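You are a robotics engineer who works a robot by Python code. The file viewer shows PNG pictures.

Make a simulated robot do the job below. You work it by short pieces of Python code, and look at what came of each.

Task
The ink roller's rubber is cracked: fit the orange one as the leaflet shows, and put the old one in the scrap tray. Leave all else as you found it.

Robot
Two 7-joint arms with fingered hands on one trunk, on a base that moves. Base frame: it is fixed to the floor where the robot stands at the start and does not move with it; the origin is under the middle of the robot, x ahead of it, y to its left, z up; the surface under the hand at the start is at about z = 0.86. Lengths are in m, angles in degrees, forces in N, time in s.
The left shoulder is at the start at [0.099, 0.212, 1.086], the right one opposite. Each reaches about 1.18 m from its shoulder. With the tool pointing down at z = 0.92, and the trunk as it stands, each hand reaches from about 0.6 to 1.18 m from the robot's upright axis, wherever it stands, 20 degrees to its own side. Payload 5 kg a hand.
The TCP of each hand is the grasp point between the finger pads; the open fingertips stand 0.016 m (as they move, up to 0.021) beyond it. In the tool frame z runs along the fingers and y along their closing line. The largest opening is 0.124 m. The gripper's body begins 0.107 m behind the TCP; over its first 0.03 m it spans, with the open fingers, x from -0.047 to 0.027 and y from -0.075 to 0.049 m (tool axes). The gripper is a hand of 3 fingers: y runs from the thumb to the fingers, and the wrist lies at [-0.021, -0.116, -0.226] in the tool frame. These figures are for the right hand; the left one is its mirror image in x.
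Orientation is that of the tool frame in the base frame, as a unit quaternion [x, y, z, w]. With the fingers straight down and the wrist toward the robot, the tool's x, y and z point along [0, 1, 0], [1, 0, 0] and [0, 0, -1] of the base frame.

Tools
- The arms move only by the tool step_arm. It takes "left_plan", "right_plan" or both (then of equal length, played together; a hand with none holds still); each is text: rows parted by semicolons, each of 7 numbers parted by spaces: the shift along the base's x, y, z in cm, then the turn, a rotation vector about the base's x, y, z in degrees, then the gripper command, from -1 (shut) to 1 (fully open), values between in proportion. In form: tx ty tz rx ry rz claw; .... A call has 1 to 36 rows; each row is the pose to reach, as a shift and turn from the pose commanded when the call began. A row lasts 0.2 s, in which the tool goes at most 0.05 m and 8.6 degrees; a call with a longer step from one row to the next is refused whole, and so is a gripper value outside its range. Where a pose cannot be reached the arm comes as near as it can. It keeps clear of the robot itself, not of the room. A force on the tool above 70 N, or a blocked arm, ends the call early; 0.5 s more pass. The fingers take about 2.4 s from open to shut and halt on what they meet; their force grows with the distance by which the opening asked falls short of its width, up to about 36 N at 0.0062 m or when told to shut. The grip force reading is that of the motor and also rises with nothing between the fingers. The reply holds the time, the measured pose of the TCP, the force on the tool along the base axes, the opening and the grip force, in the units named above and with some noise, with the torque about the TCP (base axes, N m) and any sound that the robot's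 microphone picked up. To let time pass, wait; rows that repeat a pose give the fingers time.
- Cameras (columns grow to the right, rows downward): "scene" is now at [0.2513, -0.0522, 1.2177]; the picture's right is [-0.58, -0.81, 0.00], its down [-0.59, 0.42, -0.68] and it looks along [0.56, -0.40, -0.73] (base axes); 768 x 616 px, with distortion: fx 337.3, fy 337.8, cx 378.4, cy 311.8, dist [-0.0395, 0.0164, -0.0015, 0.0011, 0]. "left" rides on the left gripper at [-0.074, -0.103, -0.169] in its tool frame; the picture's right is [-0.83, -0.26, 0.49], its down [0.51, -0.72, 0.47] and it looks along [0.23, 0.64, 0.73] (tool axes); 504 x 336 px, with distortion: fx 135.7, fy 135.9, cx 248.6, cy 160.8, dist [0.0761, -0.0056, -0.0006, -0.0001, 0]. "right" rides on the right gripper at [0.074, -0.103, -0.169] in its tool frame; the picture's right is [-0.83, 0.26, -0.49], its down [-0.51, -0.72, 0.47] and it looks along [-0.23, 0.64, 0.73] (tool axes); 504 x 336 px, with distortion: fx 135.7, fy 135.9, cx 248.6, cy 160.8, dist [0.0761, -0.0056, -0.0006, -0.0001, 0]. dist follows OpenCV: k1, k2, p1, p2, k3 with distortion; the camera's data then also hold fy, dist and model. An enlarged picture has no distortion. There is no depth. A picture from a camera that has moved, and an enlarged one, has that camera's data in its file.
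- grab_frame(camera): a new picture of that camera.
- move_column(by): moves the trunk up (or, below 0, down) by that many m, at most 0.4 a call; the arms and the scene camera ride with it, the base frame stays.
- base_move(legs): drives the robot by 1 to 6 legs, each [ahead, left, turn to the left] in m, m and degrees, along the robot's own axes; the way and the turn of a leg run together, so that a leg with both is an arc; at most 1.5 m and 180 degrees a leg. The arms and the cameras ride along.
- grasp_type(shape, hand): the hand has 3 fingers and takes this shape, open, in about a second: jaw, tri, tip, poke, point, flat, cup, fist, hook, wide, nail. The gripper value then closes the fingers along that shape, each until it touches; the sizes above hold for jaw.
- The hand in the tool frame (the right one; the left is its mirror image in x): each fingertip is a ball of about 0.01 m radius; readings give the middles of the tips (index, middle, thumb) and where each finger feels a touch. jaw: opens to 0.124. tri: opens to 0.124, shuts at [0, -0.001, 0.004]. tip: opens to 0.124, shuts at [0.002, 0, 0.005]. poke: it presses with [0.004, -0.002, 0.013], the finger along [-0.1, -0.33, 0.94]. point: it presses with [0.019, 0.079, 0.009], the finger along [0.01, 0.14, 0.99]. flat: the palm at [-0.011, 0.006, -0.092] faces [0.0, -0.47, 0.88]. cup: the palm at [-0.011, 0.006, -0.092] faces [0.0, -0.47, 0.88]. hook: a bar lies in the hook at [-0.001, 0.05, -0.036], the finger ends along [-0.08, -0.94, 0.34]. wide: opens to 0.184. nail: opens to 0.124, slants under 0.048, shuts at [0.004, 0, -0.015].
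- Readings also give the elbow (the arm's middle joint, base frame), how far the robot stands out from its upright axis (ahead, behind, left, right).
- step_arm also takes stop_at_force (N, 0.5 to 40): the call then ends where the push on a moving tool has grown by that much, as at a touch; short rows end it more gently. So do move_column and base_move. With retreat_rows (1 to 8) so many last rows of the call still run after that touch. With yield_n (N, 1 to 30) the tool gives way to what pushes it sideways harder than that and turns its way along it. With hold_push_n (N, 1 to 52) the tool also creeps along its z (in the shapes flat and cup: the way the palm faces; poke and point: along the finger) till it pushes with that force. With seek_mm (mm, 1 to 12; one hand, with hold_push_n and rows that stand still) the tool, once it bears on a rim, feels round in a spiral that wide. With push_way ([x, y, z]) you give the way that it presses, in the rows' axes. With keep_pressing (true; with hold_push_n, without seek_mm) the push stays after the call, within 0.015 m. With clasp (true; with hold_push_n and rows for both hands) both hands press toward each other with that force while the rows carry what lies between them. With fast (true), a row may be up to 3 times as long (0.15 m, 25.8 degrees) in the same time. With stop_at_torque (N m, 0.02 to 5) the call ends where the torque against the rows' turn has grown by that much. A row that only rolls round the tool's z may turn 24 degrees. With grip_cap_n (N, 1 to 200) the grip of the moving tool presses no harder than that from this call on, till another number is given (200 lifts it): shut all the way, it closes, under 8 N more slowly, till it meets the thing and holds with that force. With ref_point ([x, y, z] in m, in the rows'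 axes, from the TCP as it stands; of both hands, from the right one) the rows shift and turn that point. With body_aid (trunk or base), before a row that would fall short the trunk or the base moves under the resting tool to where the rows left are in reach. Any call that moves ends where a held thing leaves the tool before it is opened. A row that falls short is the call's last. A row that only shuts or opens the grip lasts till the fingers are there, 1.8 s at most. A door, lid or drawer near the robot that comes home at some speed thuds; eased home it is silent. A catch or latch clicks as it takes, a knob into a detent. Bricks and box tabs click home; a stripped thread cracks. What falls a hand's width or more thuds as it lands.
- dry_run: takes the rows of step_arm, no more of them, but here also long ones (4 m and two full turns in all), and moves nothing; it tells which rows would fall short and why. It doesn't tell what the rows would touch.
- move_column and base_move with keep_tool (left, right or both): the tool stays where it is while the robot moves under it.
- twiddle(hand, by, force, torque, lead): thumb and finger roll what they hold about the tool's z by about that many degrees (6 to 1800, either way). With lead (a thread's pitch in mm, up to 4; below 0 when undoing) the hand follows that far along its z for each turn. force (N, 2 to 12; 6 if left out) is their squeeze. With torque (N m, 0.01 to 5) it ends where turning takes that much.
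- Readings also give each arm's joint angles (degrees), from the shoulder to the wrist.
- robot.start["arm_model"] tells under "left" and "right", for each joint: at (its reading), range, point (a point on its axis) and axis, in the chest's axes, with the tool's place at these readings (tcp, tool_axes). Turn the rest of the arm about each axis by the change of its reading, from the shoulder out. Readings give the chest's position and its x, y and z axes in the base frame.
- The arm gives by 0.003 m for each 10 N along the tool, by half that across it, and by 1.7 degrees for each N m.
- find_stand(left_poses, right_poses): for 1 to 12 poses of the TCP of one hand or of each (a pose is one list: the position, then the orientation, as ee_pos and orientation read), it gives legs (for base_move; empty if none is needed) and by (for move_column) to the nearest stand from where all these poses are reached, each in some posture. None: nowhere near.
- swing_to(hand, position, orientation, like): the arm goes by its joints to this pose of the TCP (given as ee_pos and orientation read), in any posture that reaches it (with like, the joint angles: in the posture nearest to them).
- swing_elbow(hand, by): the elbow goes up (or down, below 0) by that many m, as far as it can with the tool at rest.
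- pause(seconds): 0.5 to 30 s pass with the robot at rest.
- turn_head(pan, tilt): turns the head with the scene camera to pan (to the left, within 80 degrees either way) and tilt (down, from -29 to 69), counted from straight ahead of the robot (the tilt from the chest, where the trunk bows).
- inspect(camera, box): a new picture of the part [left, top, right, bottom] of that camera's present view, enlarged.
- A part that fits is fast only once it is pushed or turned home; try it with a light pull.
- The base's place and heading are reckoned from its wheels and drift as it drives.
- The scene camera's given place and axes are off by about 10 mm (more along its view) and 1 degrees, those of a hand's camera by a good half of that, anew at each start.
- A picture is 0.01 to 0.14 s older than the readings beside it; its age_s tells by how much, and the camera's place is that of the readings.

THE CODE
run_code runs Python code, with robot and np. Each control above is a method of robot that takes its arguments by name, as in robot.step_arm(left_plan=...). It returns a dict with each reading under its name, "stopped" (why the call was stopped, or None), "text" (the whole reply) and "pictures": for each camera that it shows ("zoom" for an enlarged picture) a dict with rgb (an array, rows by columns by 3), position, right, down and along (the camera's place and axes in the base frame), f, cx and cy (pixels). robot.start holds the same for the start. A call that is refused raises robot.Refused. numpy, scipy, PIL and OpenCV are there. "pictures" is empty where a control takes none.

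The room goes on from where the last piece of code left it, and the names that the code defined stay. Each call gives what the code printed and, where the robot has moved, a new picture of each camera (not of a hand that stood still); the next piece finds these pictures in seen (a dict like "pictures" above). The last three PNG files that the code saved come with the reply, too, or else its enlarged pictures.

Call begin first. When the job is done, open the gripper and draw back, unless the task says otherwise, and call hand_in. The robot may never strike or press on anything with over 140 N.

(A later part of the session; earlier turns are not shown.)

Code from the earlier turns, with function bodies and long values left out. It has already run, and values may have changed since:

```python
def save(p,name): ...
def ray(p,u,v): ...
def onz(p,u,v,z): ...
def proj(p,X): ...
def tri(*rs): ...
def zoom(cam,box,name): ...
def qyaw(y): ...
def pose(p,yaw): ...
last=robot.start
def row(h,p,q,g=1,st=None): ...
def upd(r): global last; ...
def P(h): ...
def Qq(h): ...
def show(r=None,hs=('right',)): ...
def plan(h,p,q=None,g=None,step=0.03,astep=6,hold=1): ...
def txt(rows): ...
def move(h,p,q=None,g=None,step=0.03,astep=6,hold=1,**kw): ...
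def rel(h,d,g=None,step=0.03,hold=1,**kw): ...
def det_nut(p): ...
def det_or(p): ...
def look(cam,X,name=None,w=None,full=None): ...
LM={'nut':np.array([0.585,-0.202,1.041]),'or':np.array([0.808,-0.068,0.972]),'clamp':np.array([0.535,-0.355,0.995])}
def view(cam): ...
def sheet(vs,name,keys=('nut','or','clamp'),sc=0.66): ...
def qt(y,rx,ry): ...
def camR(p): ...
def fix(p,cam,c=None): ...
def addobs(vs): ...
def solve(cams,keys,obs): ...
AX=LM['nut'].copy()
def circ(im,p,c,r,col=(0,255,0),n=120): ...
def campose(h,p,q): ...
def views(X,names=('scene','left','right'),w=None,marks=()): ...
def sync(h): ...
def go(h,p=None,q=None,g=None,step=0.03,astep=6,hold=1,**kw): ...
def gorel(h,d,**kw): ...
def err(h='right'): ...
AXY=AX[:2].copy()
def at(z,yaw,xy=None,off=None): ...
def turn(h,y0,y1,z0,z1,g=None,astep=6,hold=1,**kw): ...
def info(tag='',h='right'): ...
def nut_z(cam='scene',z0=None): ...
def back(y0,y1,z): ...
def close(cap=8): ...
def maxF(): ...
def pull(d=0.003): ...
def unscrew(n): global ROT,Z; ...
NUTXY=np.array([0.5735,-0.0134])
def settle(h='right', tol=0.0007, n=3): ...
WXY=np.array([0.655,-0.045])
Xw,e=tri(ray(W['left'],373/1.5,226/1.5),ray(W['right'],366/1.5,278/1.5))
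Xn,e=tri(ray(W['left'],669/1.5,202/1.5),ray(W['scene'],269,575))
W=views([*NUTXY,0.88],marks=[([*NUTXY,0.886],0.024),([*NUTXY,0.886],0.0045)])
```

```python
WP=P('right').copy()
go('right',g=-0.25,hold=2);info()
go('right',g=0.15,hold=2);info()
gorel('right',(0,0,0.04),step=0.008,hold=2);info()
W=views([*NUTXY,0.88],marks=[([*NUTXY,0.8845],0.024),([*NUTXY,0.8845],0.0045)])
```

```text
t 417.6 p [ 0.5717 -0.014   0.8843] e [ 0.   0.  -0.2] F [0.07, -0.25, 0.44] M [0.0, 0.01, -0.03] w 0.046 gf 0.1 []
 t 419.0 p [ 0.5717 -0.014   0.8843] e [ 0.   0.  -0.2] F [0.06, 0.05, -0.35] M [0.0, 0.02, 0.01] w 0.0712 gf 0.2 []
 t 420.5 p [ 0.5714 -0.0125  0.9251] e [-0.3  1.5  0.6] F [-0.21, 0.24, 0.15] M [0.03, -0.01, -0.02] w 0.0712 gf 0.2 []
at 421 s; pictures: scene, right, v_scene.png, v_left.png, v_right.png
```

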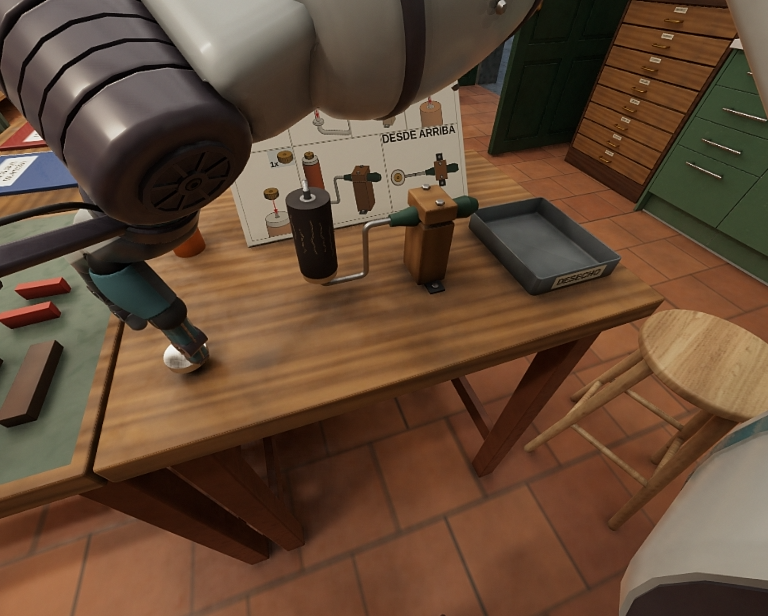

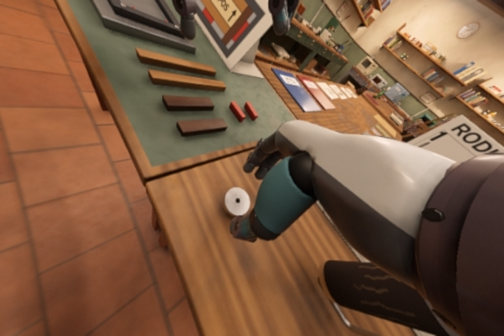

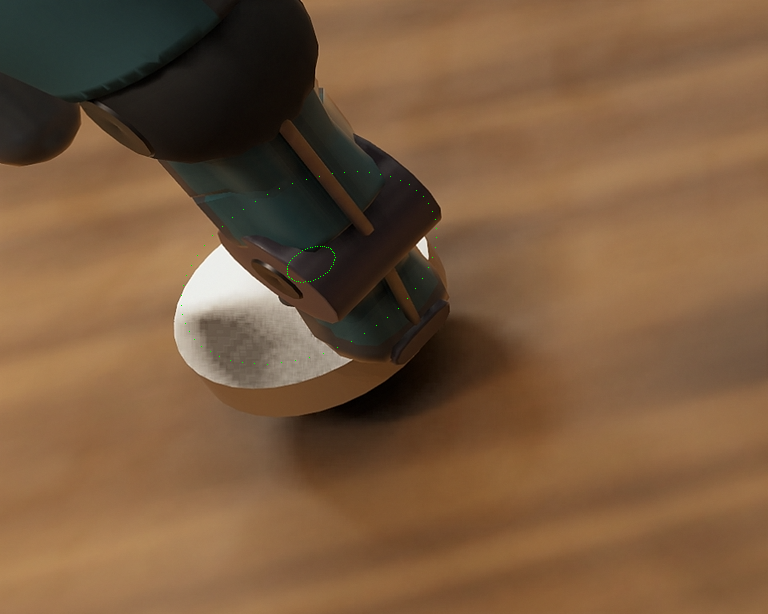

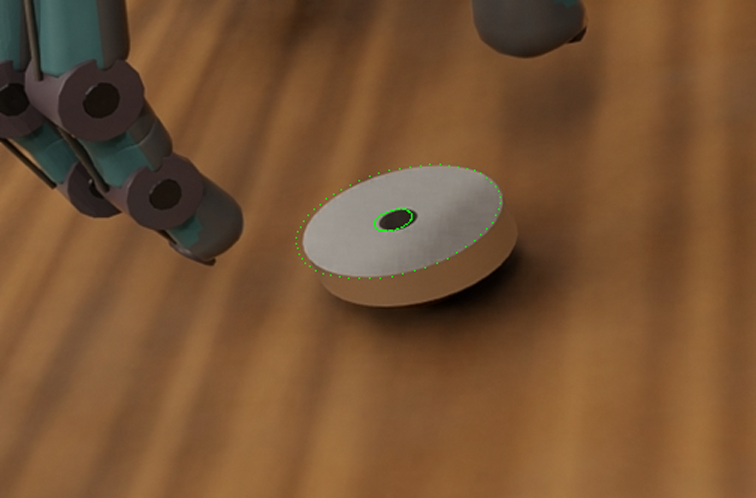

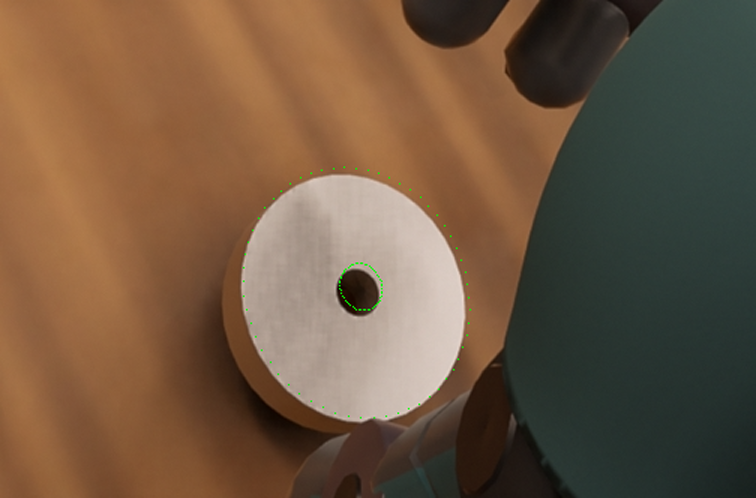

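```python
go('right',*at(1.08,20,NUTXY),step=0.03,g=0.25,grip_cap_n=200)
go('right',*at(1.08,20),step=0.025,hold=1);info()
go('right',*at(1.04,20),step=0.015,hold=1);info()
go('right',*at(0.999,20),step=0.008,hold=3);settle();info()
close(12);info();print(last['right_fingertips'],last.get('right_touch'))
RG=P('right').copy()
gorel('right',(0,0,0.012),step=0.002,hold=3);info()
W=views([AX[0],AX[1],0.96],w=200)
```

```text
t 424.7 p [ 0.5862 -0.2029  1.0793] e [ 0.5 -0.1 -0.7] F [0.7, 0.2, 0.5] M [0.0, -0.01, -0.01] w 0.0768 gf 0.1 []
 t 425.7 p [ 0.5859 -0.2029  1.0397] e [ 0.2 -0.1 -0.3] F [-0.2, -0.3, 0.5] M [0.01, -0.02, -0.03] w 0.0768 gf 0.1 []
 t 431.2 p [ 0.5841 -0.2021  1.0004] e [-1.6  0.7  1.4] F [0.08, 0.62, -0.22] M [0.0, 0.01, -0.04] w 0.0768 gf 0.0 []
 t 433.7 p [ 0.5846 -0.2019  1.0003] e [-1.1  0.9  1.3] F [0.66, 0.28, 0.31] M [0.05, -0.03, 0.0] w 0.0383 gf 11.9 []
[[0.0115, 0.0268, 0.0048], [-0.0115, 0.0285, 0.0038], [0.0002, -0.0319, 0.0037]] [[0.009, 0.022, 0.0048], [-0.0098, 0.0205, 0.0048], [-0.0025, -0.0247, 0.0028]]
 t 435.6 p [ 0.5862 -0.2021  1.0093] e [ 0.5  0.7 -1.7] F [2.06, 2.33, -4.21] M [0.01, -0.02, 0.0] w 0.0364 gf 11.8 []
at 436 s; pictures: scene, right, v_scene.png, v_left.png, v_right.png
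```

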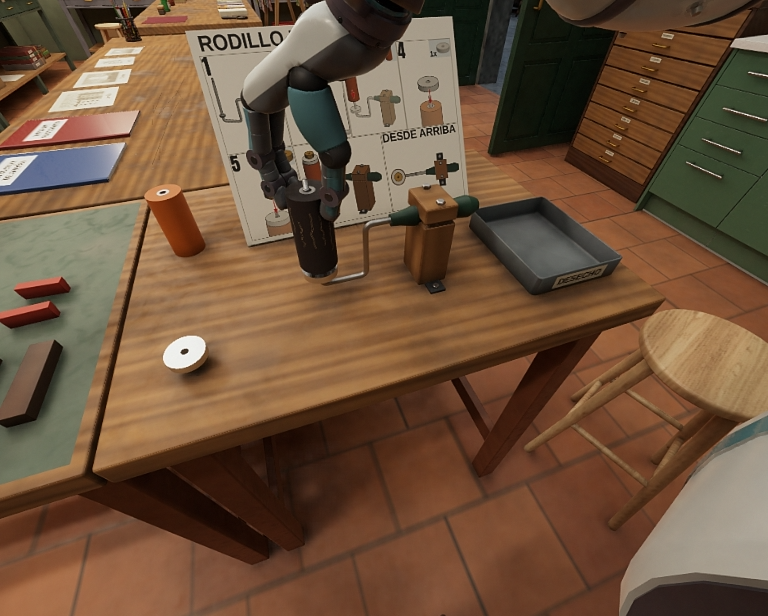

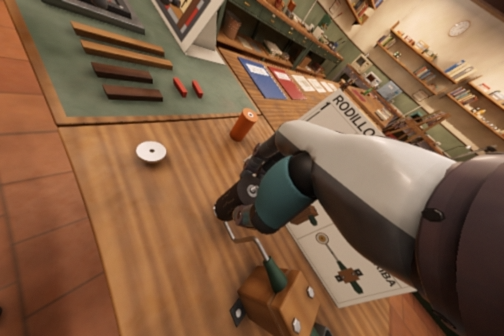

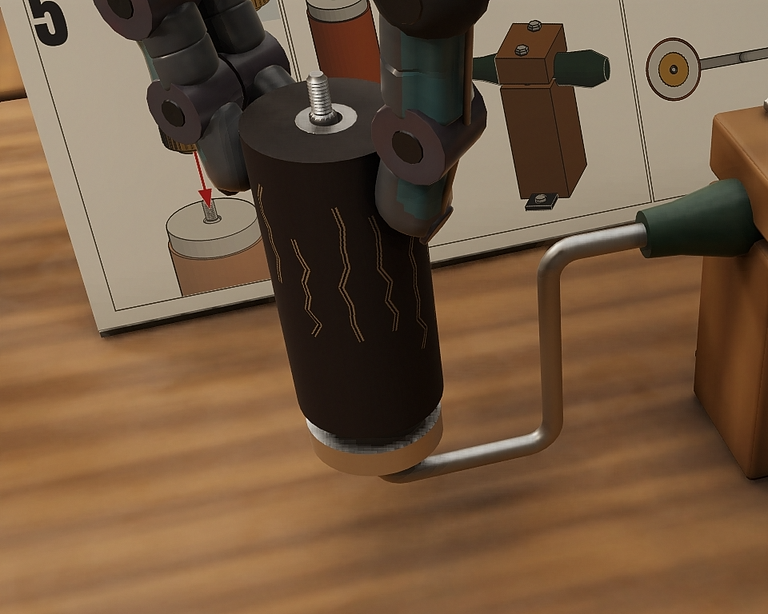

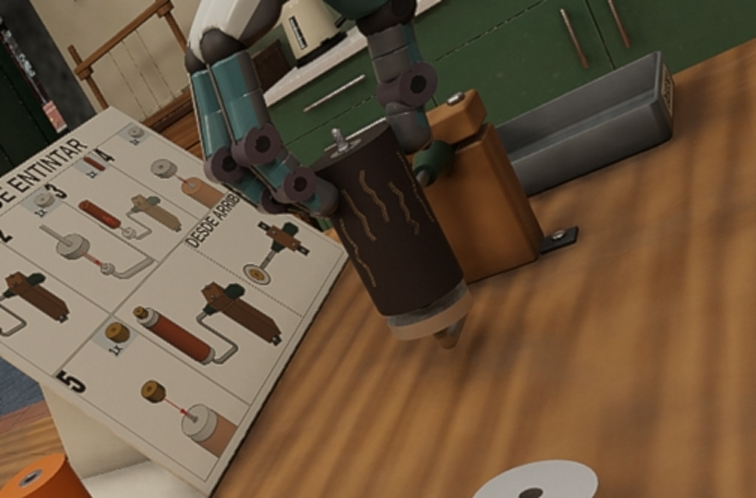

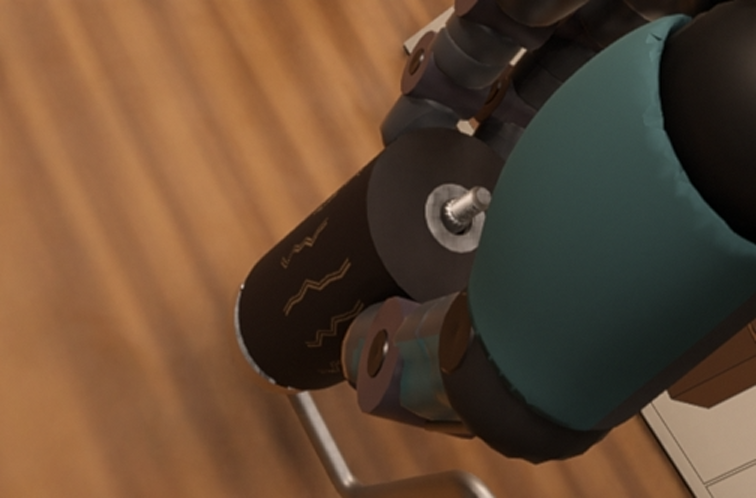

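```python
go('right',g=-1,hold=2,grip_cap_n=16)
for i in range(9):
    f=np.array(last['right_mean force'])
    d=np.clip(f[:2]*0.00015,-0.0007,0.0007)*(np.abs(f[:2])>0.8)
    gorel('right',(d[0],d[1],0.015),step=0.003,hold=3);info(i)
    if last['stopped'] or maxF()>12: break
W=views([AX[0],AX[1],1.03],w=260)
```

```text
0 t 438.2 p [ 0.586  -0.2006  1.0246] e [ 0.1  1.9 -1.4] F [1.57, 0.04, -3.1] M [0.01, -0.06, -0.04] w 0.0366 gf 16.3 []
1 t 440.1 p [ 0.5853 -0.2004  1.041 ] e [-0.8  2.1  0. ] F [0.15, -0.06, -2.33] M [-0.01, -0.04, -0.02] w 0.0368 gf 15.6 []
2 t 441.8 p [ 0.5853 -0.2016  1.0552] e [-0.8  0.9 -0.8] F [1.42, 0.98, -2.71] M [0.05, -0.05, 0.0] w 0.0367 gf 16.0 []
3 t 443.7 p [ 0.5853 -0.2026  1.0714] e [-1.  -0.3  0.4] F [0.51, 0.12, -2.46] M [0.03, -0.04, 0.01] w 0.0368 gf 15.3 []
4 t 445.4 p [ 0.5857 -0.2005  1.0851] e [-0.6  1.8 -0.9] F [-0.02, 0.31, -2.16] M [0.01, 0.01, -0.04] w 0.0365 gf 15.6 []
5 t 447.1 p [ 0.5855 -0.2009  1.0997] e [-0.8  1.4 -1.3] F [0.34, 0.13, -2.84] M [0.01, -0.02, 0.0] w 0.0366 gf 16.0 []
6 t 448.8 p [ 0.5849 -0.2019  1.116 ] e [-1.4  0.4  0. ] F [-0.15, 0.15, -2.22] M [0.02, -0.05, 0.06] w 0.0366 gf 16.3 []
7 t 450.5 p [ 0.5843 -0.2006  1.1306] e [-2.   1.7 -0.4] F [-0.03, -0.07, -2.37] M [0.01, 0.02, 0.04] w 0.0366 gf 16.0 []
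8 t 452.2 p [ 0.5848 -0.1999  1.1444] e [-1.5  2.4 -1.6] F [-0.44, -0.07, -2.34] M [0.0, -0.02, 0.0] w 0.0366 gf 16.2 []
at 452 s; pictures: scene, right, v_scene.png, v_left.png, v_right.png
```

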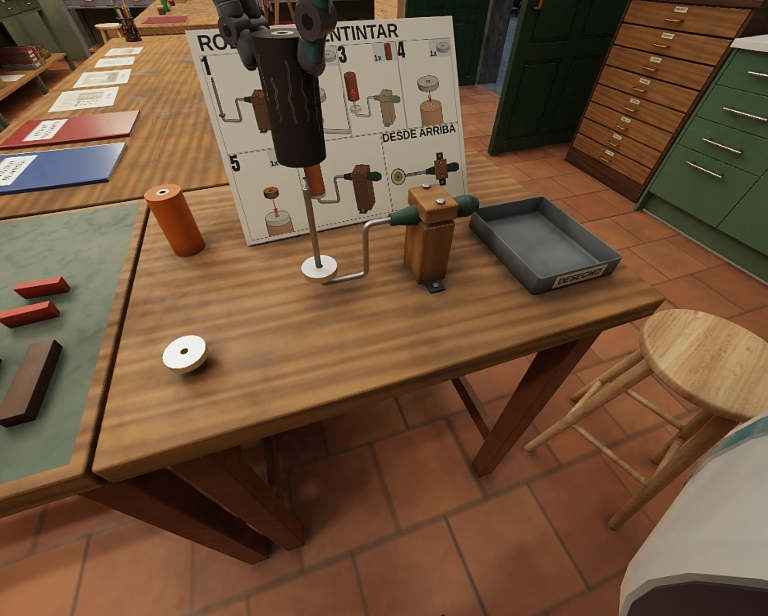

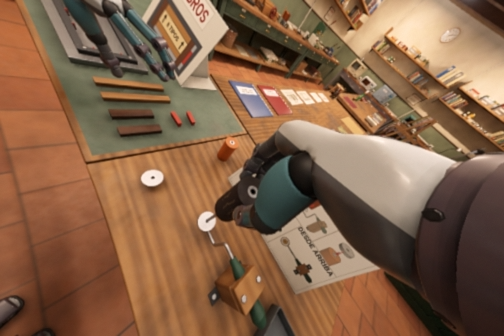

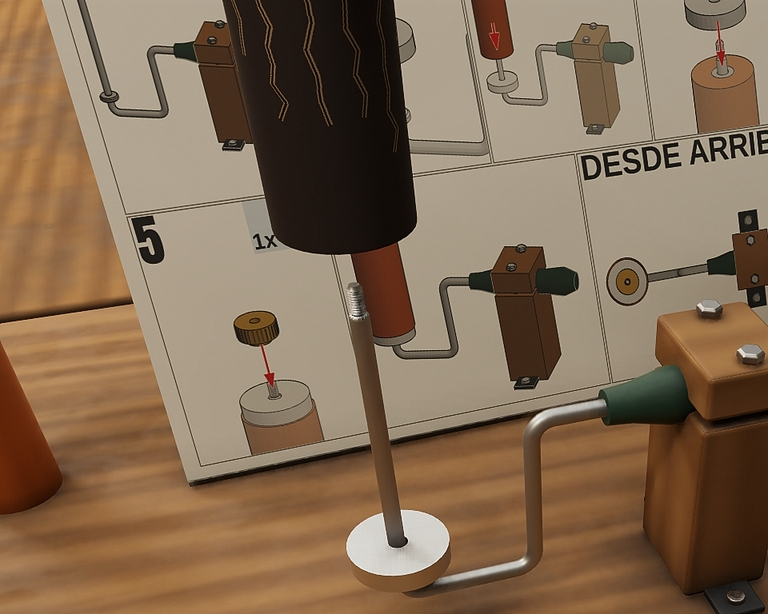

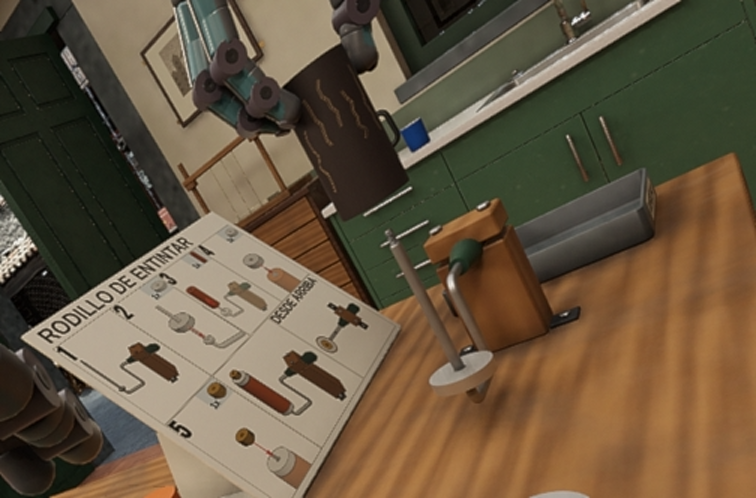

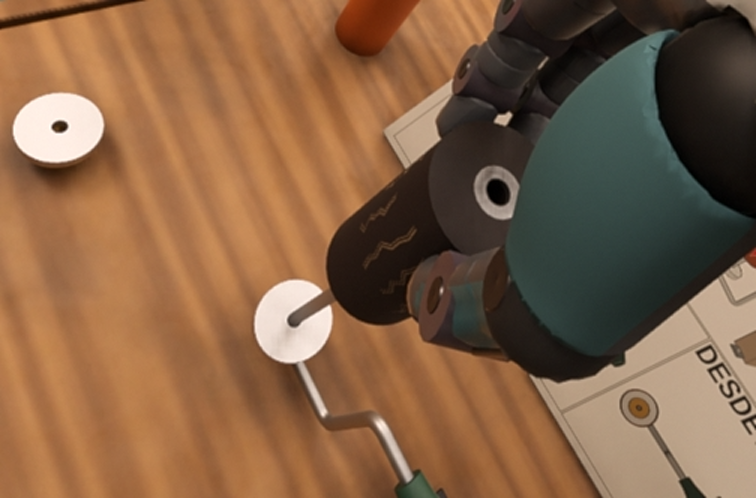

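```python
fs=fix(robot.grab_frame(camera='scene')['pictures']['scene'],'scene')
cs=np.array([onz(fs,*uv,0.895) for uv in [(541,198),(621,257),(538,279),(471,209)]]);print(cs,cs.mean(0),onz(fs,534,294,0.86))
TC=cs.mean(0)[:2]
print(robot.dry_run(right_plan=row('right',[*TC,1.15],qyaw(10))+';'+row('right',[*TC,0.955],qyaw(10)))['text'])
gorel('right',(0,0,0.01),step=0.01)
go('right',*at(1.155,10,TC),step=0.02,hold=2);info()
go('right',*at(1.03,10,TC),step=0.02,hold=2);info()
W=views([*TC,0.88],w=330,names=('scene','right'),marks=[([*TC,0.863],0.025)])
```

```text
[[ 0.5338 -0.634   0.895 ]
 [ 0.3569 -0.5841  0.895 ]
 [ 0.3998 -0.44    0.895 ]
 [ 0.5812 -0.4993  0.895 ]] [ 0.4679 -0.5394  0.895 ] [ 0.4    -0.4507  0.86  ]
every row is in reach
right fingertips at the last pose, as now bent (base frame): [[0.492, -0.523, 0.951], [0.498, -0.548, 0.951], [0.437, -0.545, 0.952]]
 t 457.7 p [ 0.4661 -0.5373  1.1548] e [-1.   2.2 -0.2] F [0.1, 0.01, -2.56] M [0.05, 0.02, 0.04] w 0.0366 gf 16.0 []
 t 459.7 p [ 0.4655 -0.5371  1.0291] e [-1.6  2.4 -0.9] F [0.15, -0.12, -2.67] M [0.01, 0.02, 0.01] w 0.0366 gf 15.6 []
at 460 s; pictures: scene, right, v_scene.png, v_right.png
```

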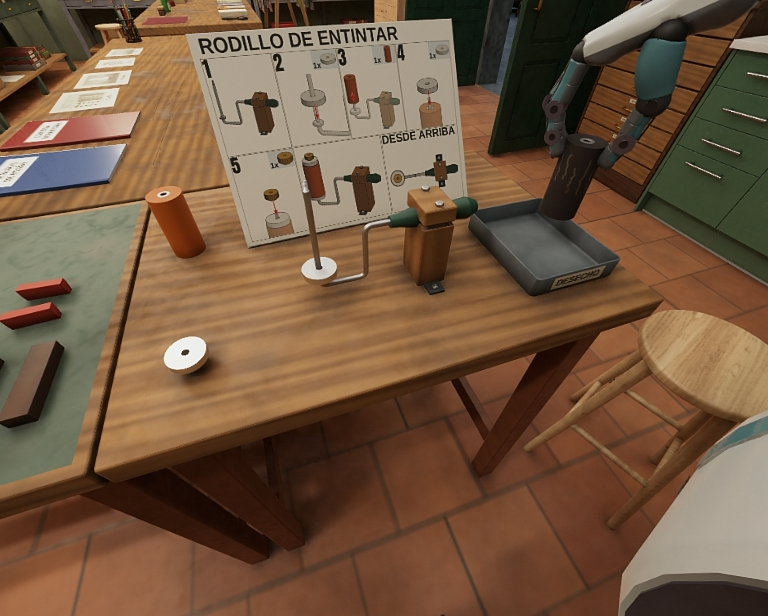

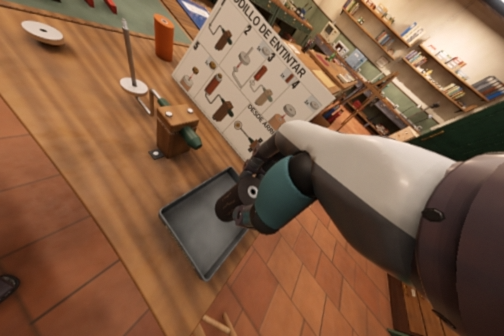

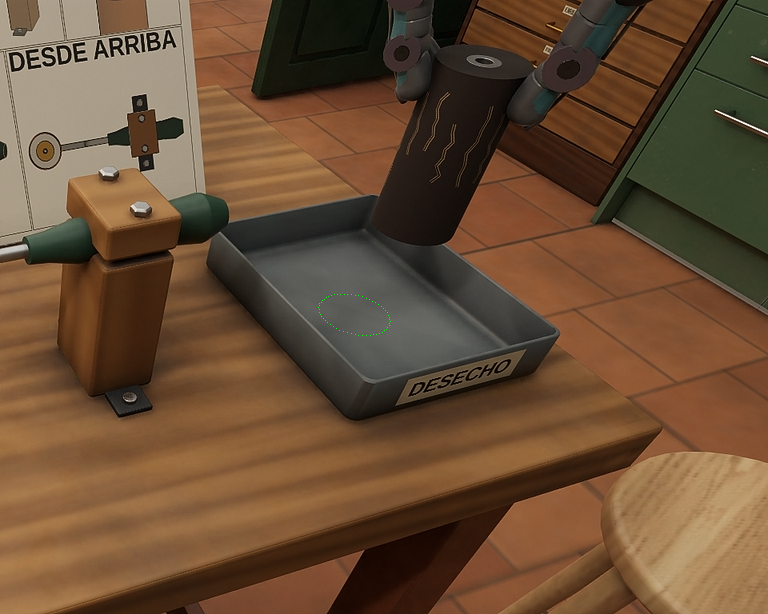

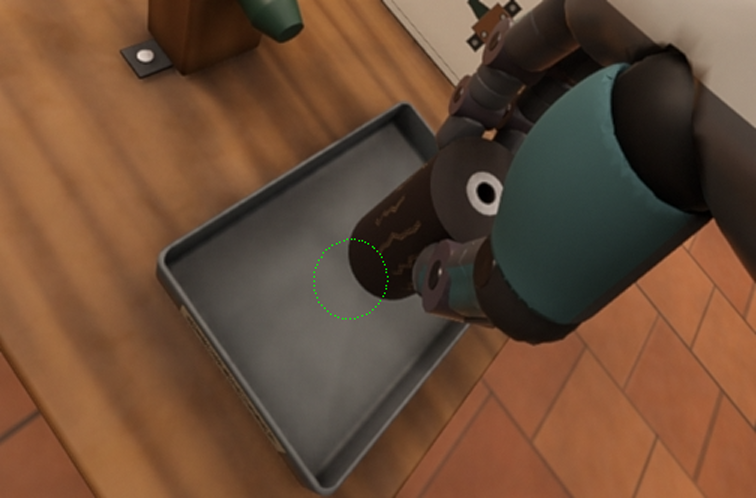

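```python
go('right',*at(0.968,10,TC),step=0.012,hold=3);info()
go('right',*at(0.945,10,TC),step=0.0015,hold=2,stop_at_force=3.5);upd(robot.pause(seconds=0.6));info()
if 0.948<P('right')[2]<0.96:
    if last['right_mean force'][2]<-1.0: gorel('right',(0,0,-0.0006),hold=3);info()
    go('right',g=-0.2,hold=2);info()
    go('right',g=0.3,hold=2,grip_cap_n=200);info()
    gorel('right',(0,0,0.05),step=0.01,hold=1)
    gorel('right',(0,0,0.12),step=0.03,hold=1);info()
W=views([*TC,0.9],w=330,names=('scene',))
```

```text
t 461.6 p [ 0.4647 -0.5384  0.9688] e [-2.4  1.1  0.8] F [0.0, -0.07, -2.49] M [-0.02, -0.01, 0.01] w 0.0366 gf 15.9 []
STOP stopped in row 11 (right hand): the force on the tool changed by as much as was asked; the commanded pose now lies on the row's line, as far along as the tool got
 t 465.0 p [ 0.4676 -0.5399  0.9546] e [ 0.   0.1 -0.1] F [0.34, -0.28, -1.21] M [-0.03, 0.0, -0.05] w 0.037 gf 15.8 []
 t 465.9 p [ 0.4677 -0.54    0.9545] e [0.1 0.  0.4] F [0.56, -0.72, -0.17] M [-0.03, -0.01, -0.03] w 0.0372 gf 16.2 []
 t 467.5 p [ 0.4661 -0.5387  0.9539] e [-1.5  1.3 -0.2] F [0.46, -0.08, 0.43] M [0.01, 0.01, -0.05] w 0.0496 gf 0.1 []
 t 468.9 p [ 0.4661 -0.5387  0.9539] e [-1.5  1.3 -0.2] F [0.07, -0.12, 0.1] M [0.03, -0.01, -0.01] w 0.0802 gf 0.0 []
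 t 471.6 p [ 0.4646 -0.5339  1.1233] e [-3.   6.1 -0.8] F [-0.5, 0.4, -0.5] M [-0.02, -0.02, -0.01] w 0.0802 gf 0.1 []
at 472 s; pictures: scene, right, v_scene.png
```

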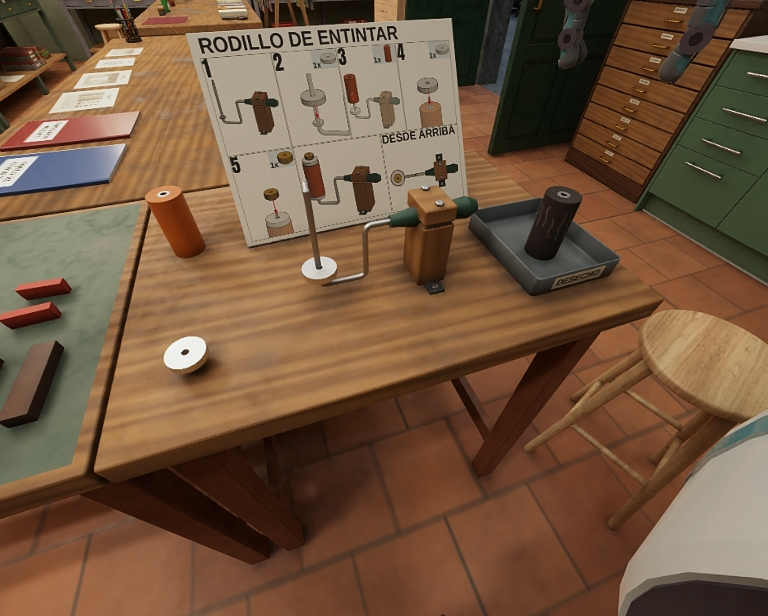

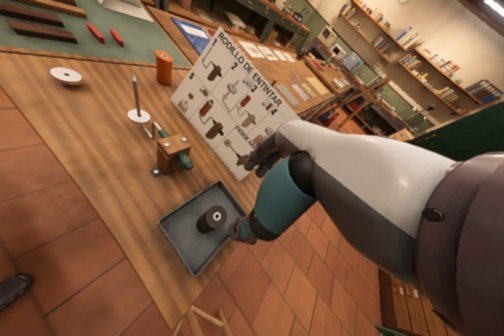

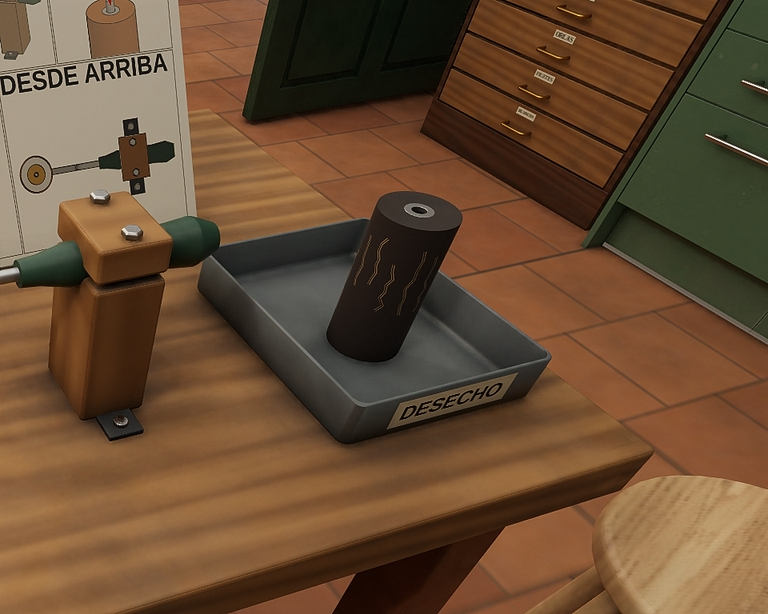

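```python
OXY=LM['or'][:2].copy()
go('right',*at(1.16,10,TC));
go('right',*at(1.16,20,[0.60,-0.12]),step=0.03)
go('right',*at(1.10,20,[0.76,-0.06]),step=0.025)
go('right',*at(1.01,20,OXY),step=0.02,hold=3)
def resync(h='right'):
    upd(robot.pause(seconds=1.0));print('drift',err(h));sync(h)
resync()
go('right',*at(0.995,20,OXY),step=0.008,hold=3);info()
W=views([*OXY,0.95],marks=[([*OXY,0.96],0.025)])
for c in W:
    e=det_or(W[c]);print(c,e and onz(W[c],*e[0],0.96))
```

```text
drift (array([-1.4,  1.7, -2.2]), array([-0.26, -0.38, -0.05]))
 t 482.3 p [ 0.8118 -0.0724  0.9966] e [ 0.9 -0.5  1.6] F [-0.18, 0.11, 0.03] M [0.02, 0.01, 0.0] w 0.0802 gf 0.1 []
scene None
left None
right [ 0.8124 -0.0733  0.96  ]
at 482 s; pictures: scene, right, v_scene.png, v_left.png, v_right.png
```

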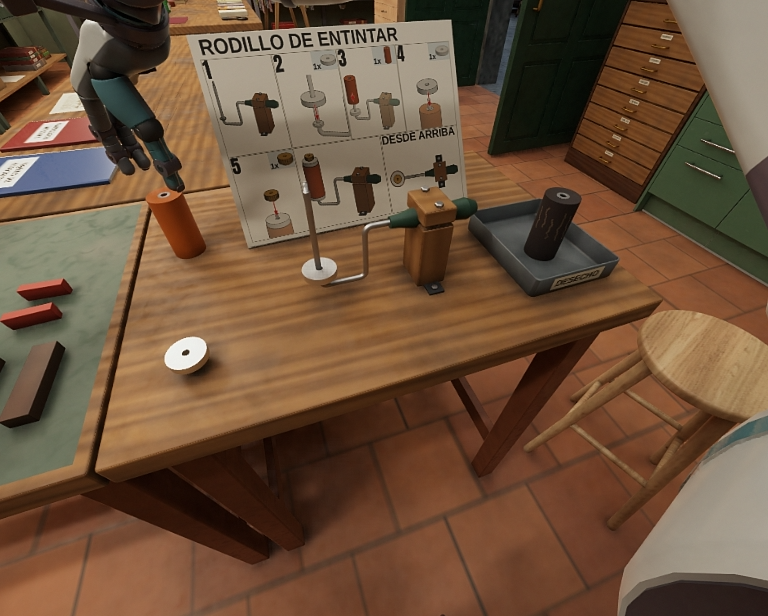

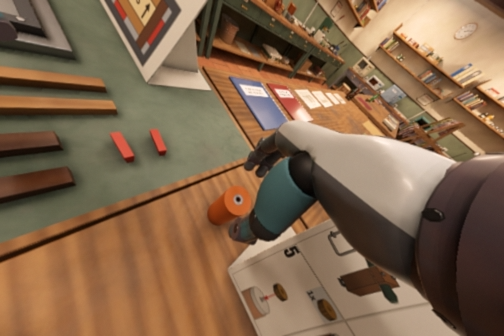

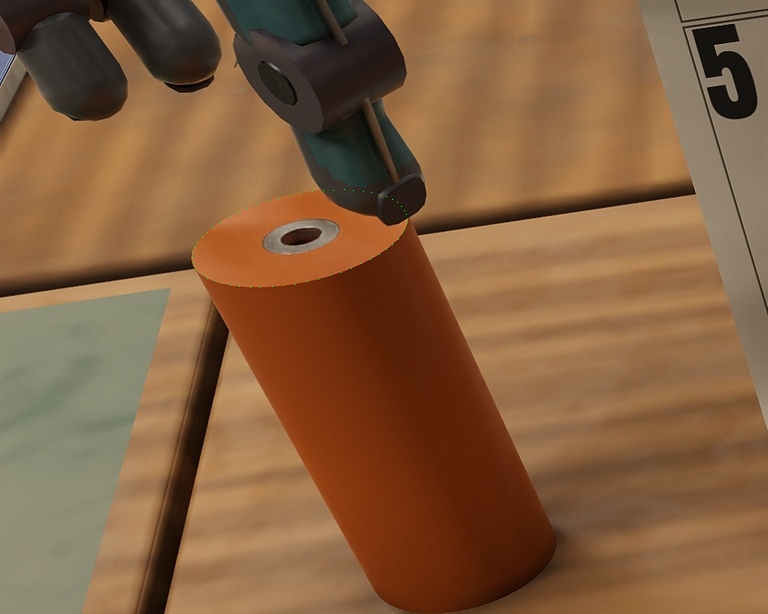

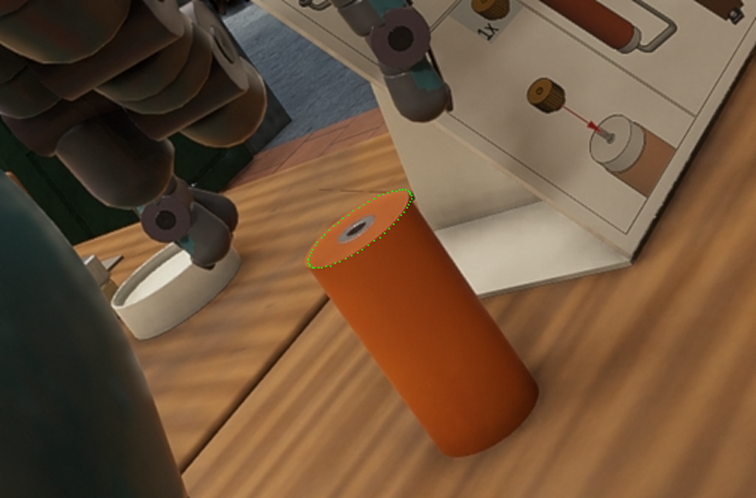

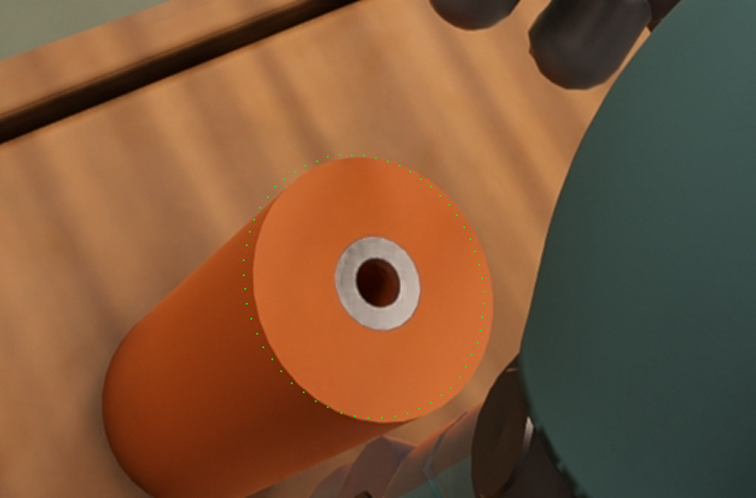

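```python
OXY=np.array([0.812,-0.0724])
go('right',*at(0.950,20,OXY),step=0.008,hold=3);settle(tol=0.001);info()
close(6);info()
close(16);go('right',hold=3);info();print(last['right_fingertips'],last.get('right_touch'))
OG=P('right').copy()
gorel('right',(0,0,0.02),step=0.004,hold=3);info()
W=views([*OXY,0.93],w=170,marks=[([*OXY,0.96+P('right')[2]-OG[2]],0.025),([*OXY,0.86+P('right')[2]-OG[2]],0.025)])
```

```text
t 487.1 p [ 0.8119 -0.0722  0.9492] e [ 0.7  0.5 -0.8] F [0.01, 0.2, 0.12] M [0.02, -0.01, 0.02] w 0.0802 gf 0.2 []
 t 489.5 p [ 0.8119 -0.0723  0.9491] e [ 0.7  0.4 -0.9] F [0.13, 0.18, 0.06] M [-0.02, 0.05, 0.01] w 0.0401 gf 6.0 []
 t 491.1 p [ 0.8121 -0.0721  0.949 ] e [ 0.9  0.6 -1. ] F [0.61, 0.42, 0.14] M [0.02, -0.03, -0.01] w 0.0381 gf 16.2 []
[[0.0128, 0.0265, 0.0046], [-0.0116, 0.0264, 0.0055], [-0.0002, -0.0322, 0.003]] [[0.009, 0.0215, 0.0053], [-0.0104, 0.0193, 0.0049], [-0.002, -0.0252, 0.0032]]
 t 492.8 p [ 0.8113 -0.0731  0.9689] e [ 0.1 -0.4 -1.1] F [0.04, 0.29, -2.44] M [0.02, 0.01, -0.01] w 0.0377 gf 15.7 []
at 493 s; pictures: scene, right, v_scene.png, v_left.png, v_right.png
```

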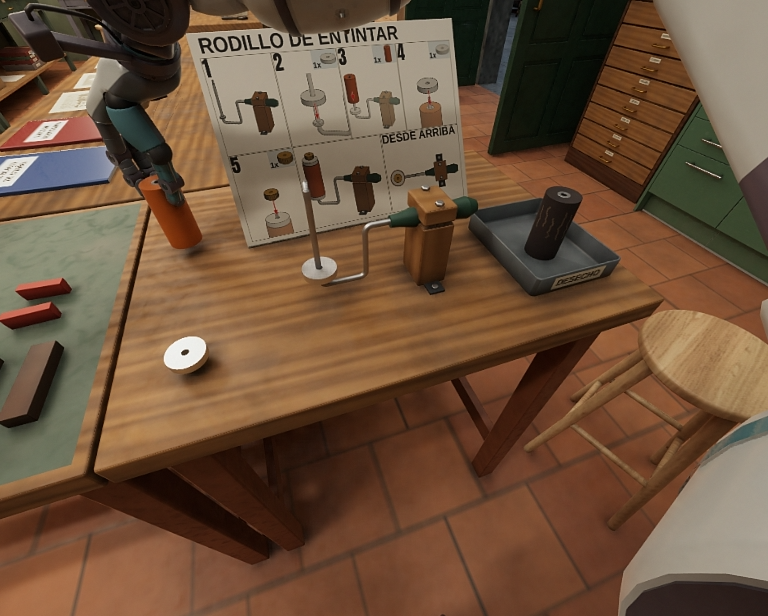

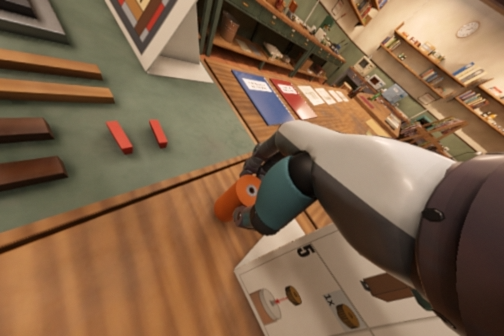

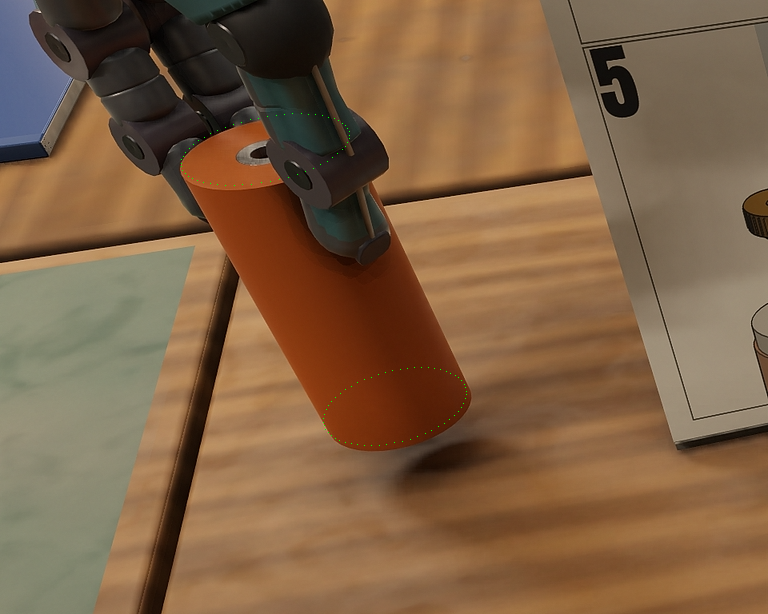

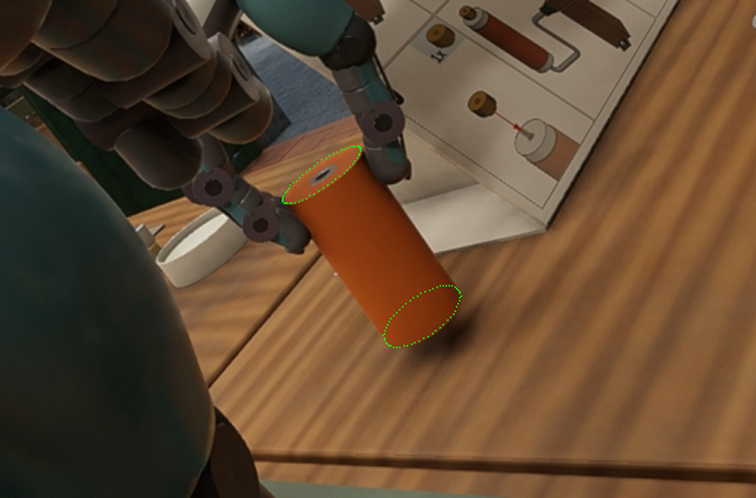

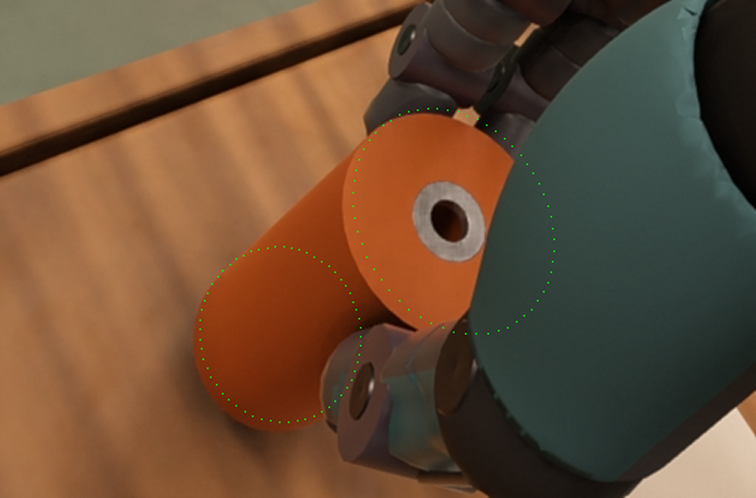

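```python
go('right',*at(1.03,20,[0.80,-0.065]),step=0.015)
go('right',*at(1.15,20,[0.72,-0.075]),step=0.02)
go('right',*at(1.15,20),step=0.02,hold=2)
gorel('left',(0.01,-0.11,-0.01))
go('right',*at(1.127,20),step=0.005,hold=3);settle(tol=0.001);info()
zb=P('right')[2]-0.0895
W=views([AX[0],AX[1],1.04],marks=[([*AXY,zb],0.025),([*AXY,1.0313],0.002)])
```

```text
t 506.1 p [ 0.5857 -0.2033  1.1277] e [ 0.  -0.5  0.7] F [-0.62, -0.37, -1.91] M [0.01, 0.0, 0.0] w 0.0379 gf 15.8 []
at 506 s; pictures: scene, right, left, v_scene.png, v_left.png, v_right.png
```

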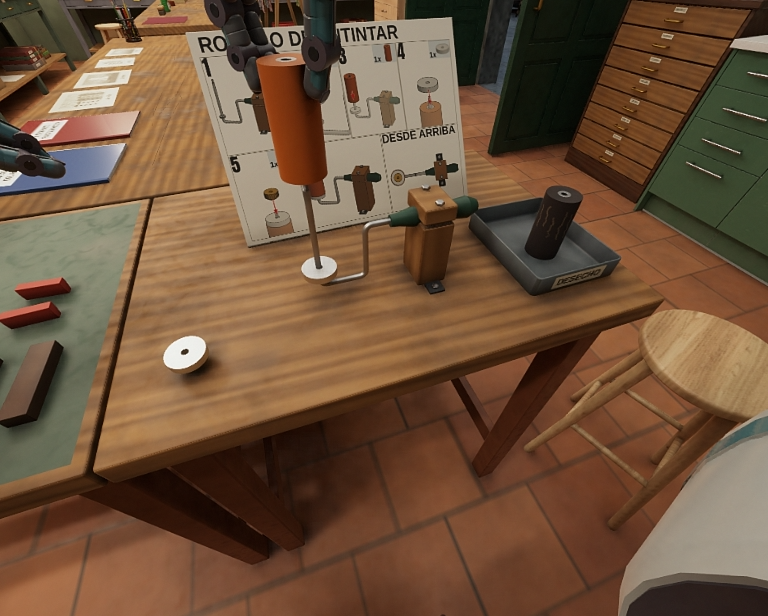

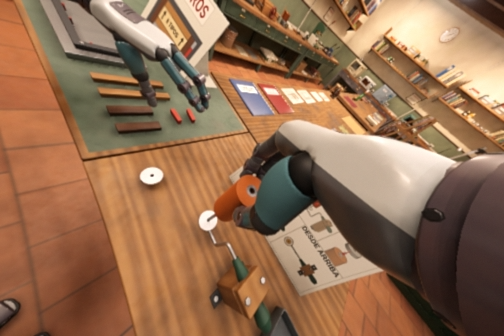

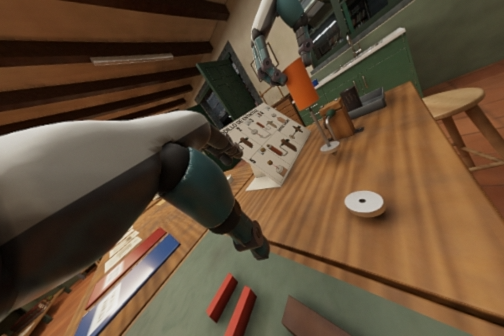

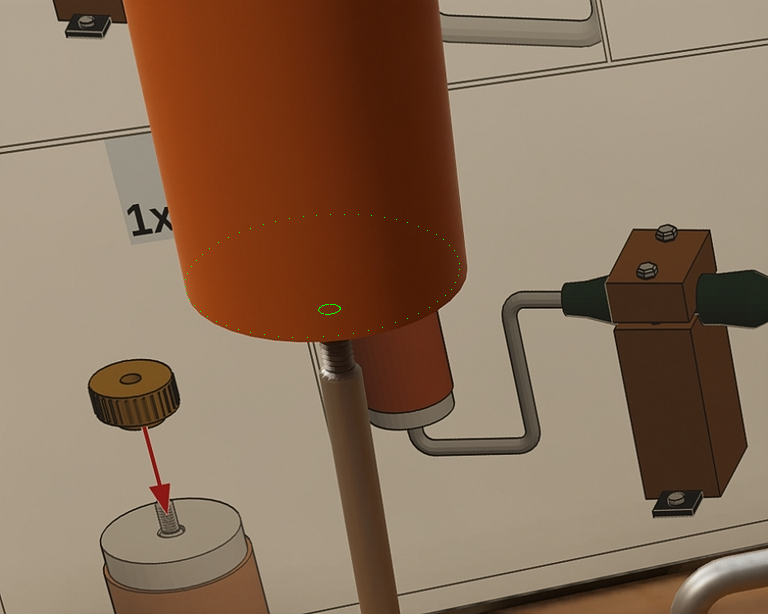

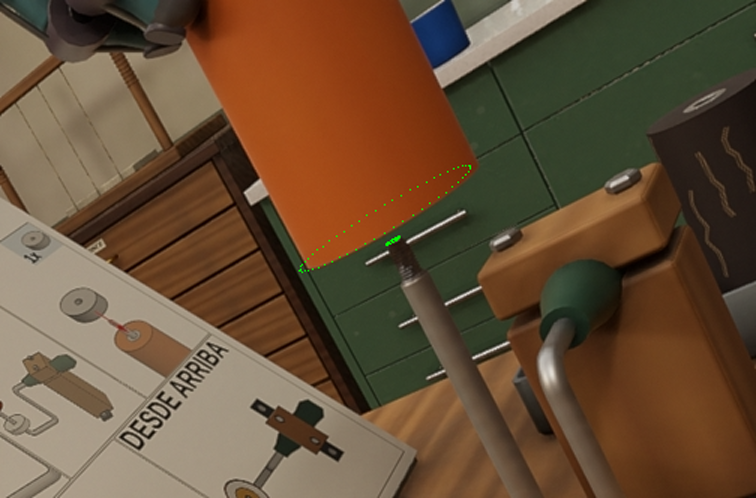

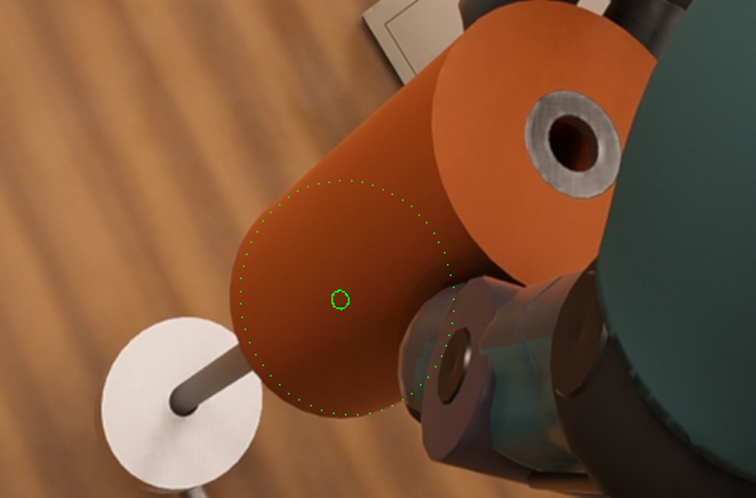

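```python
gorel('right',(0.0013,0.0003,0),hold=3);info()
for i in range(3):
    gorel('right',(0,0,-0.009),step=0.0012,hold=3,stop_at_force=4);info(i)
    if last['stopped']: break
W=views([AX[0],AX[1],1.04],names=('scene','left'))
```

```text
t 507.0 p [ 0.5862 -0.2018  1.1269] e [-0.8  0.7 -0.1] F [0.22, 0.22, -2.39] M [0.04, 0.03, 0.0] w 0.0379 gf 16.0 []
0 t 509.4 p [ 0.5874 -0.2022  1.119 ] e [0.4 0.3 1. ] F [-0.13, 0.19, -2.24] M [-0.03, 0.03, 0.04] w 0.0379 gf 15.8 []
1 t 511.8 p [ 0.5881 -0.2028  1.1093] e [ 1.1 -0.3  0.3] F [0.28, -0.08, -2.16] M [0.0, 0.03, 0.02] w 0.0379 gf 16.0 []
2 t 514.2 p [ 0.5868 -0.2026  1.1002] e [-0.2 -0.1  0.2] F [-0.14, -0.15, -2.13] M [0.01, -0.02, 0.02] w 0.0381 gf 16.3 []
at 514 s; pictures: scene, right, v_scene.png, v_left.png
```

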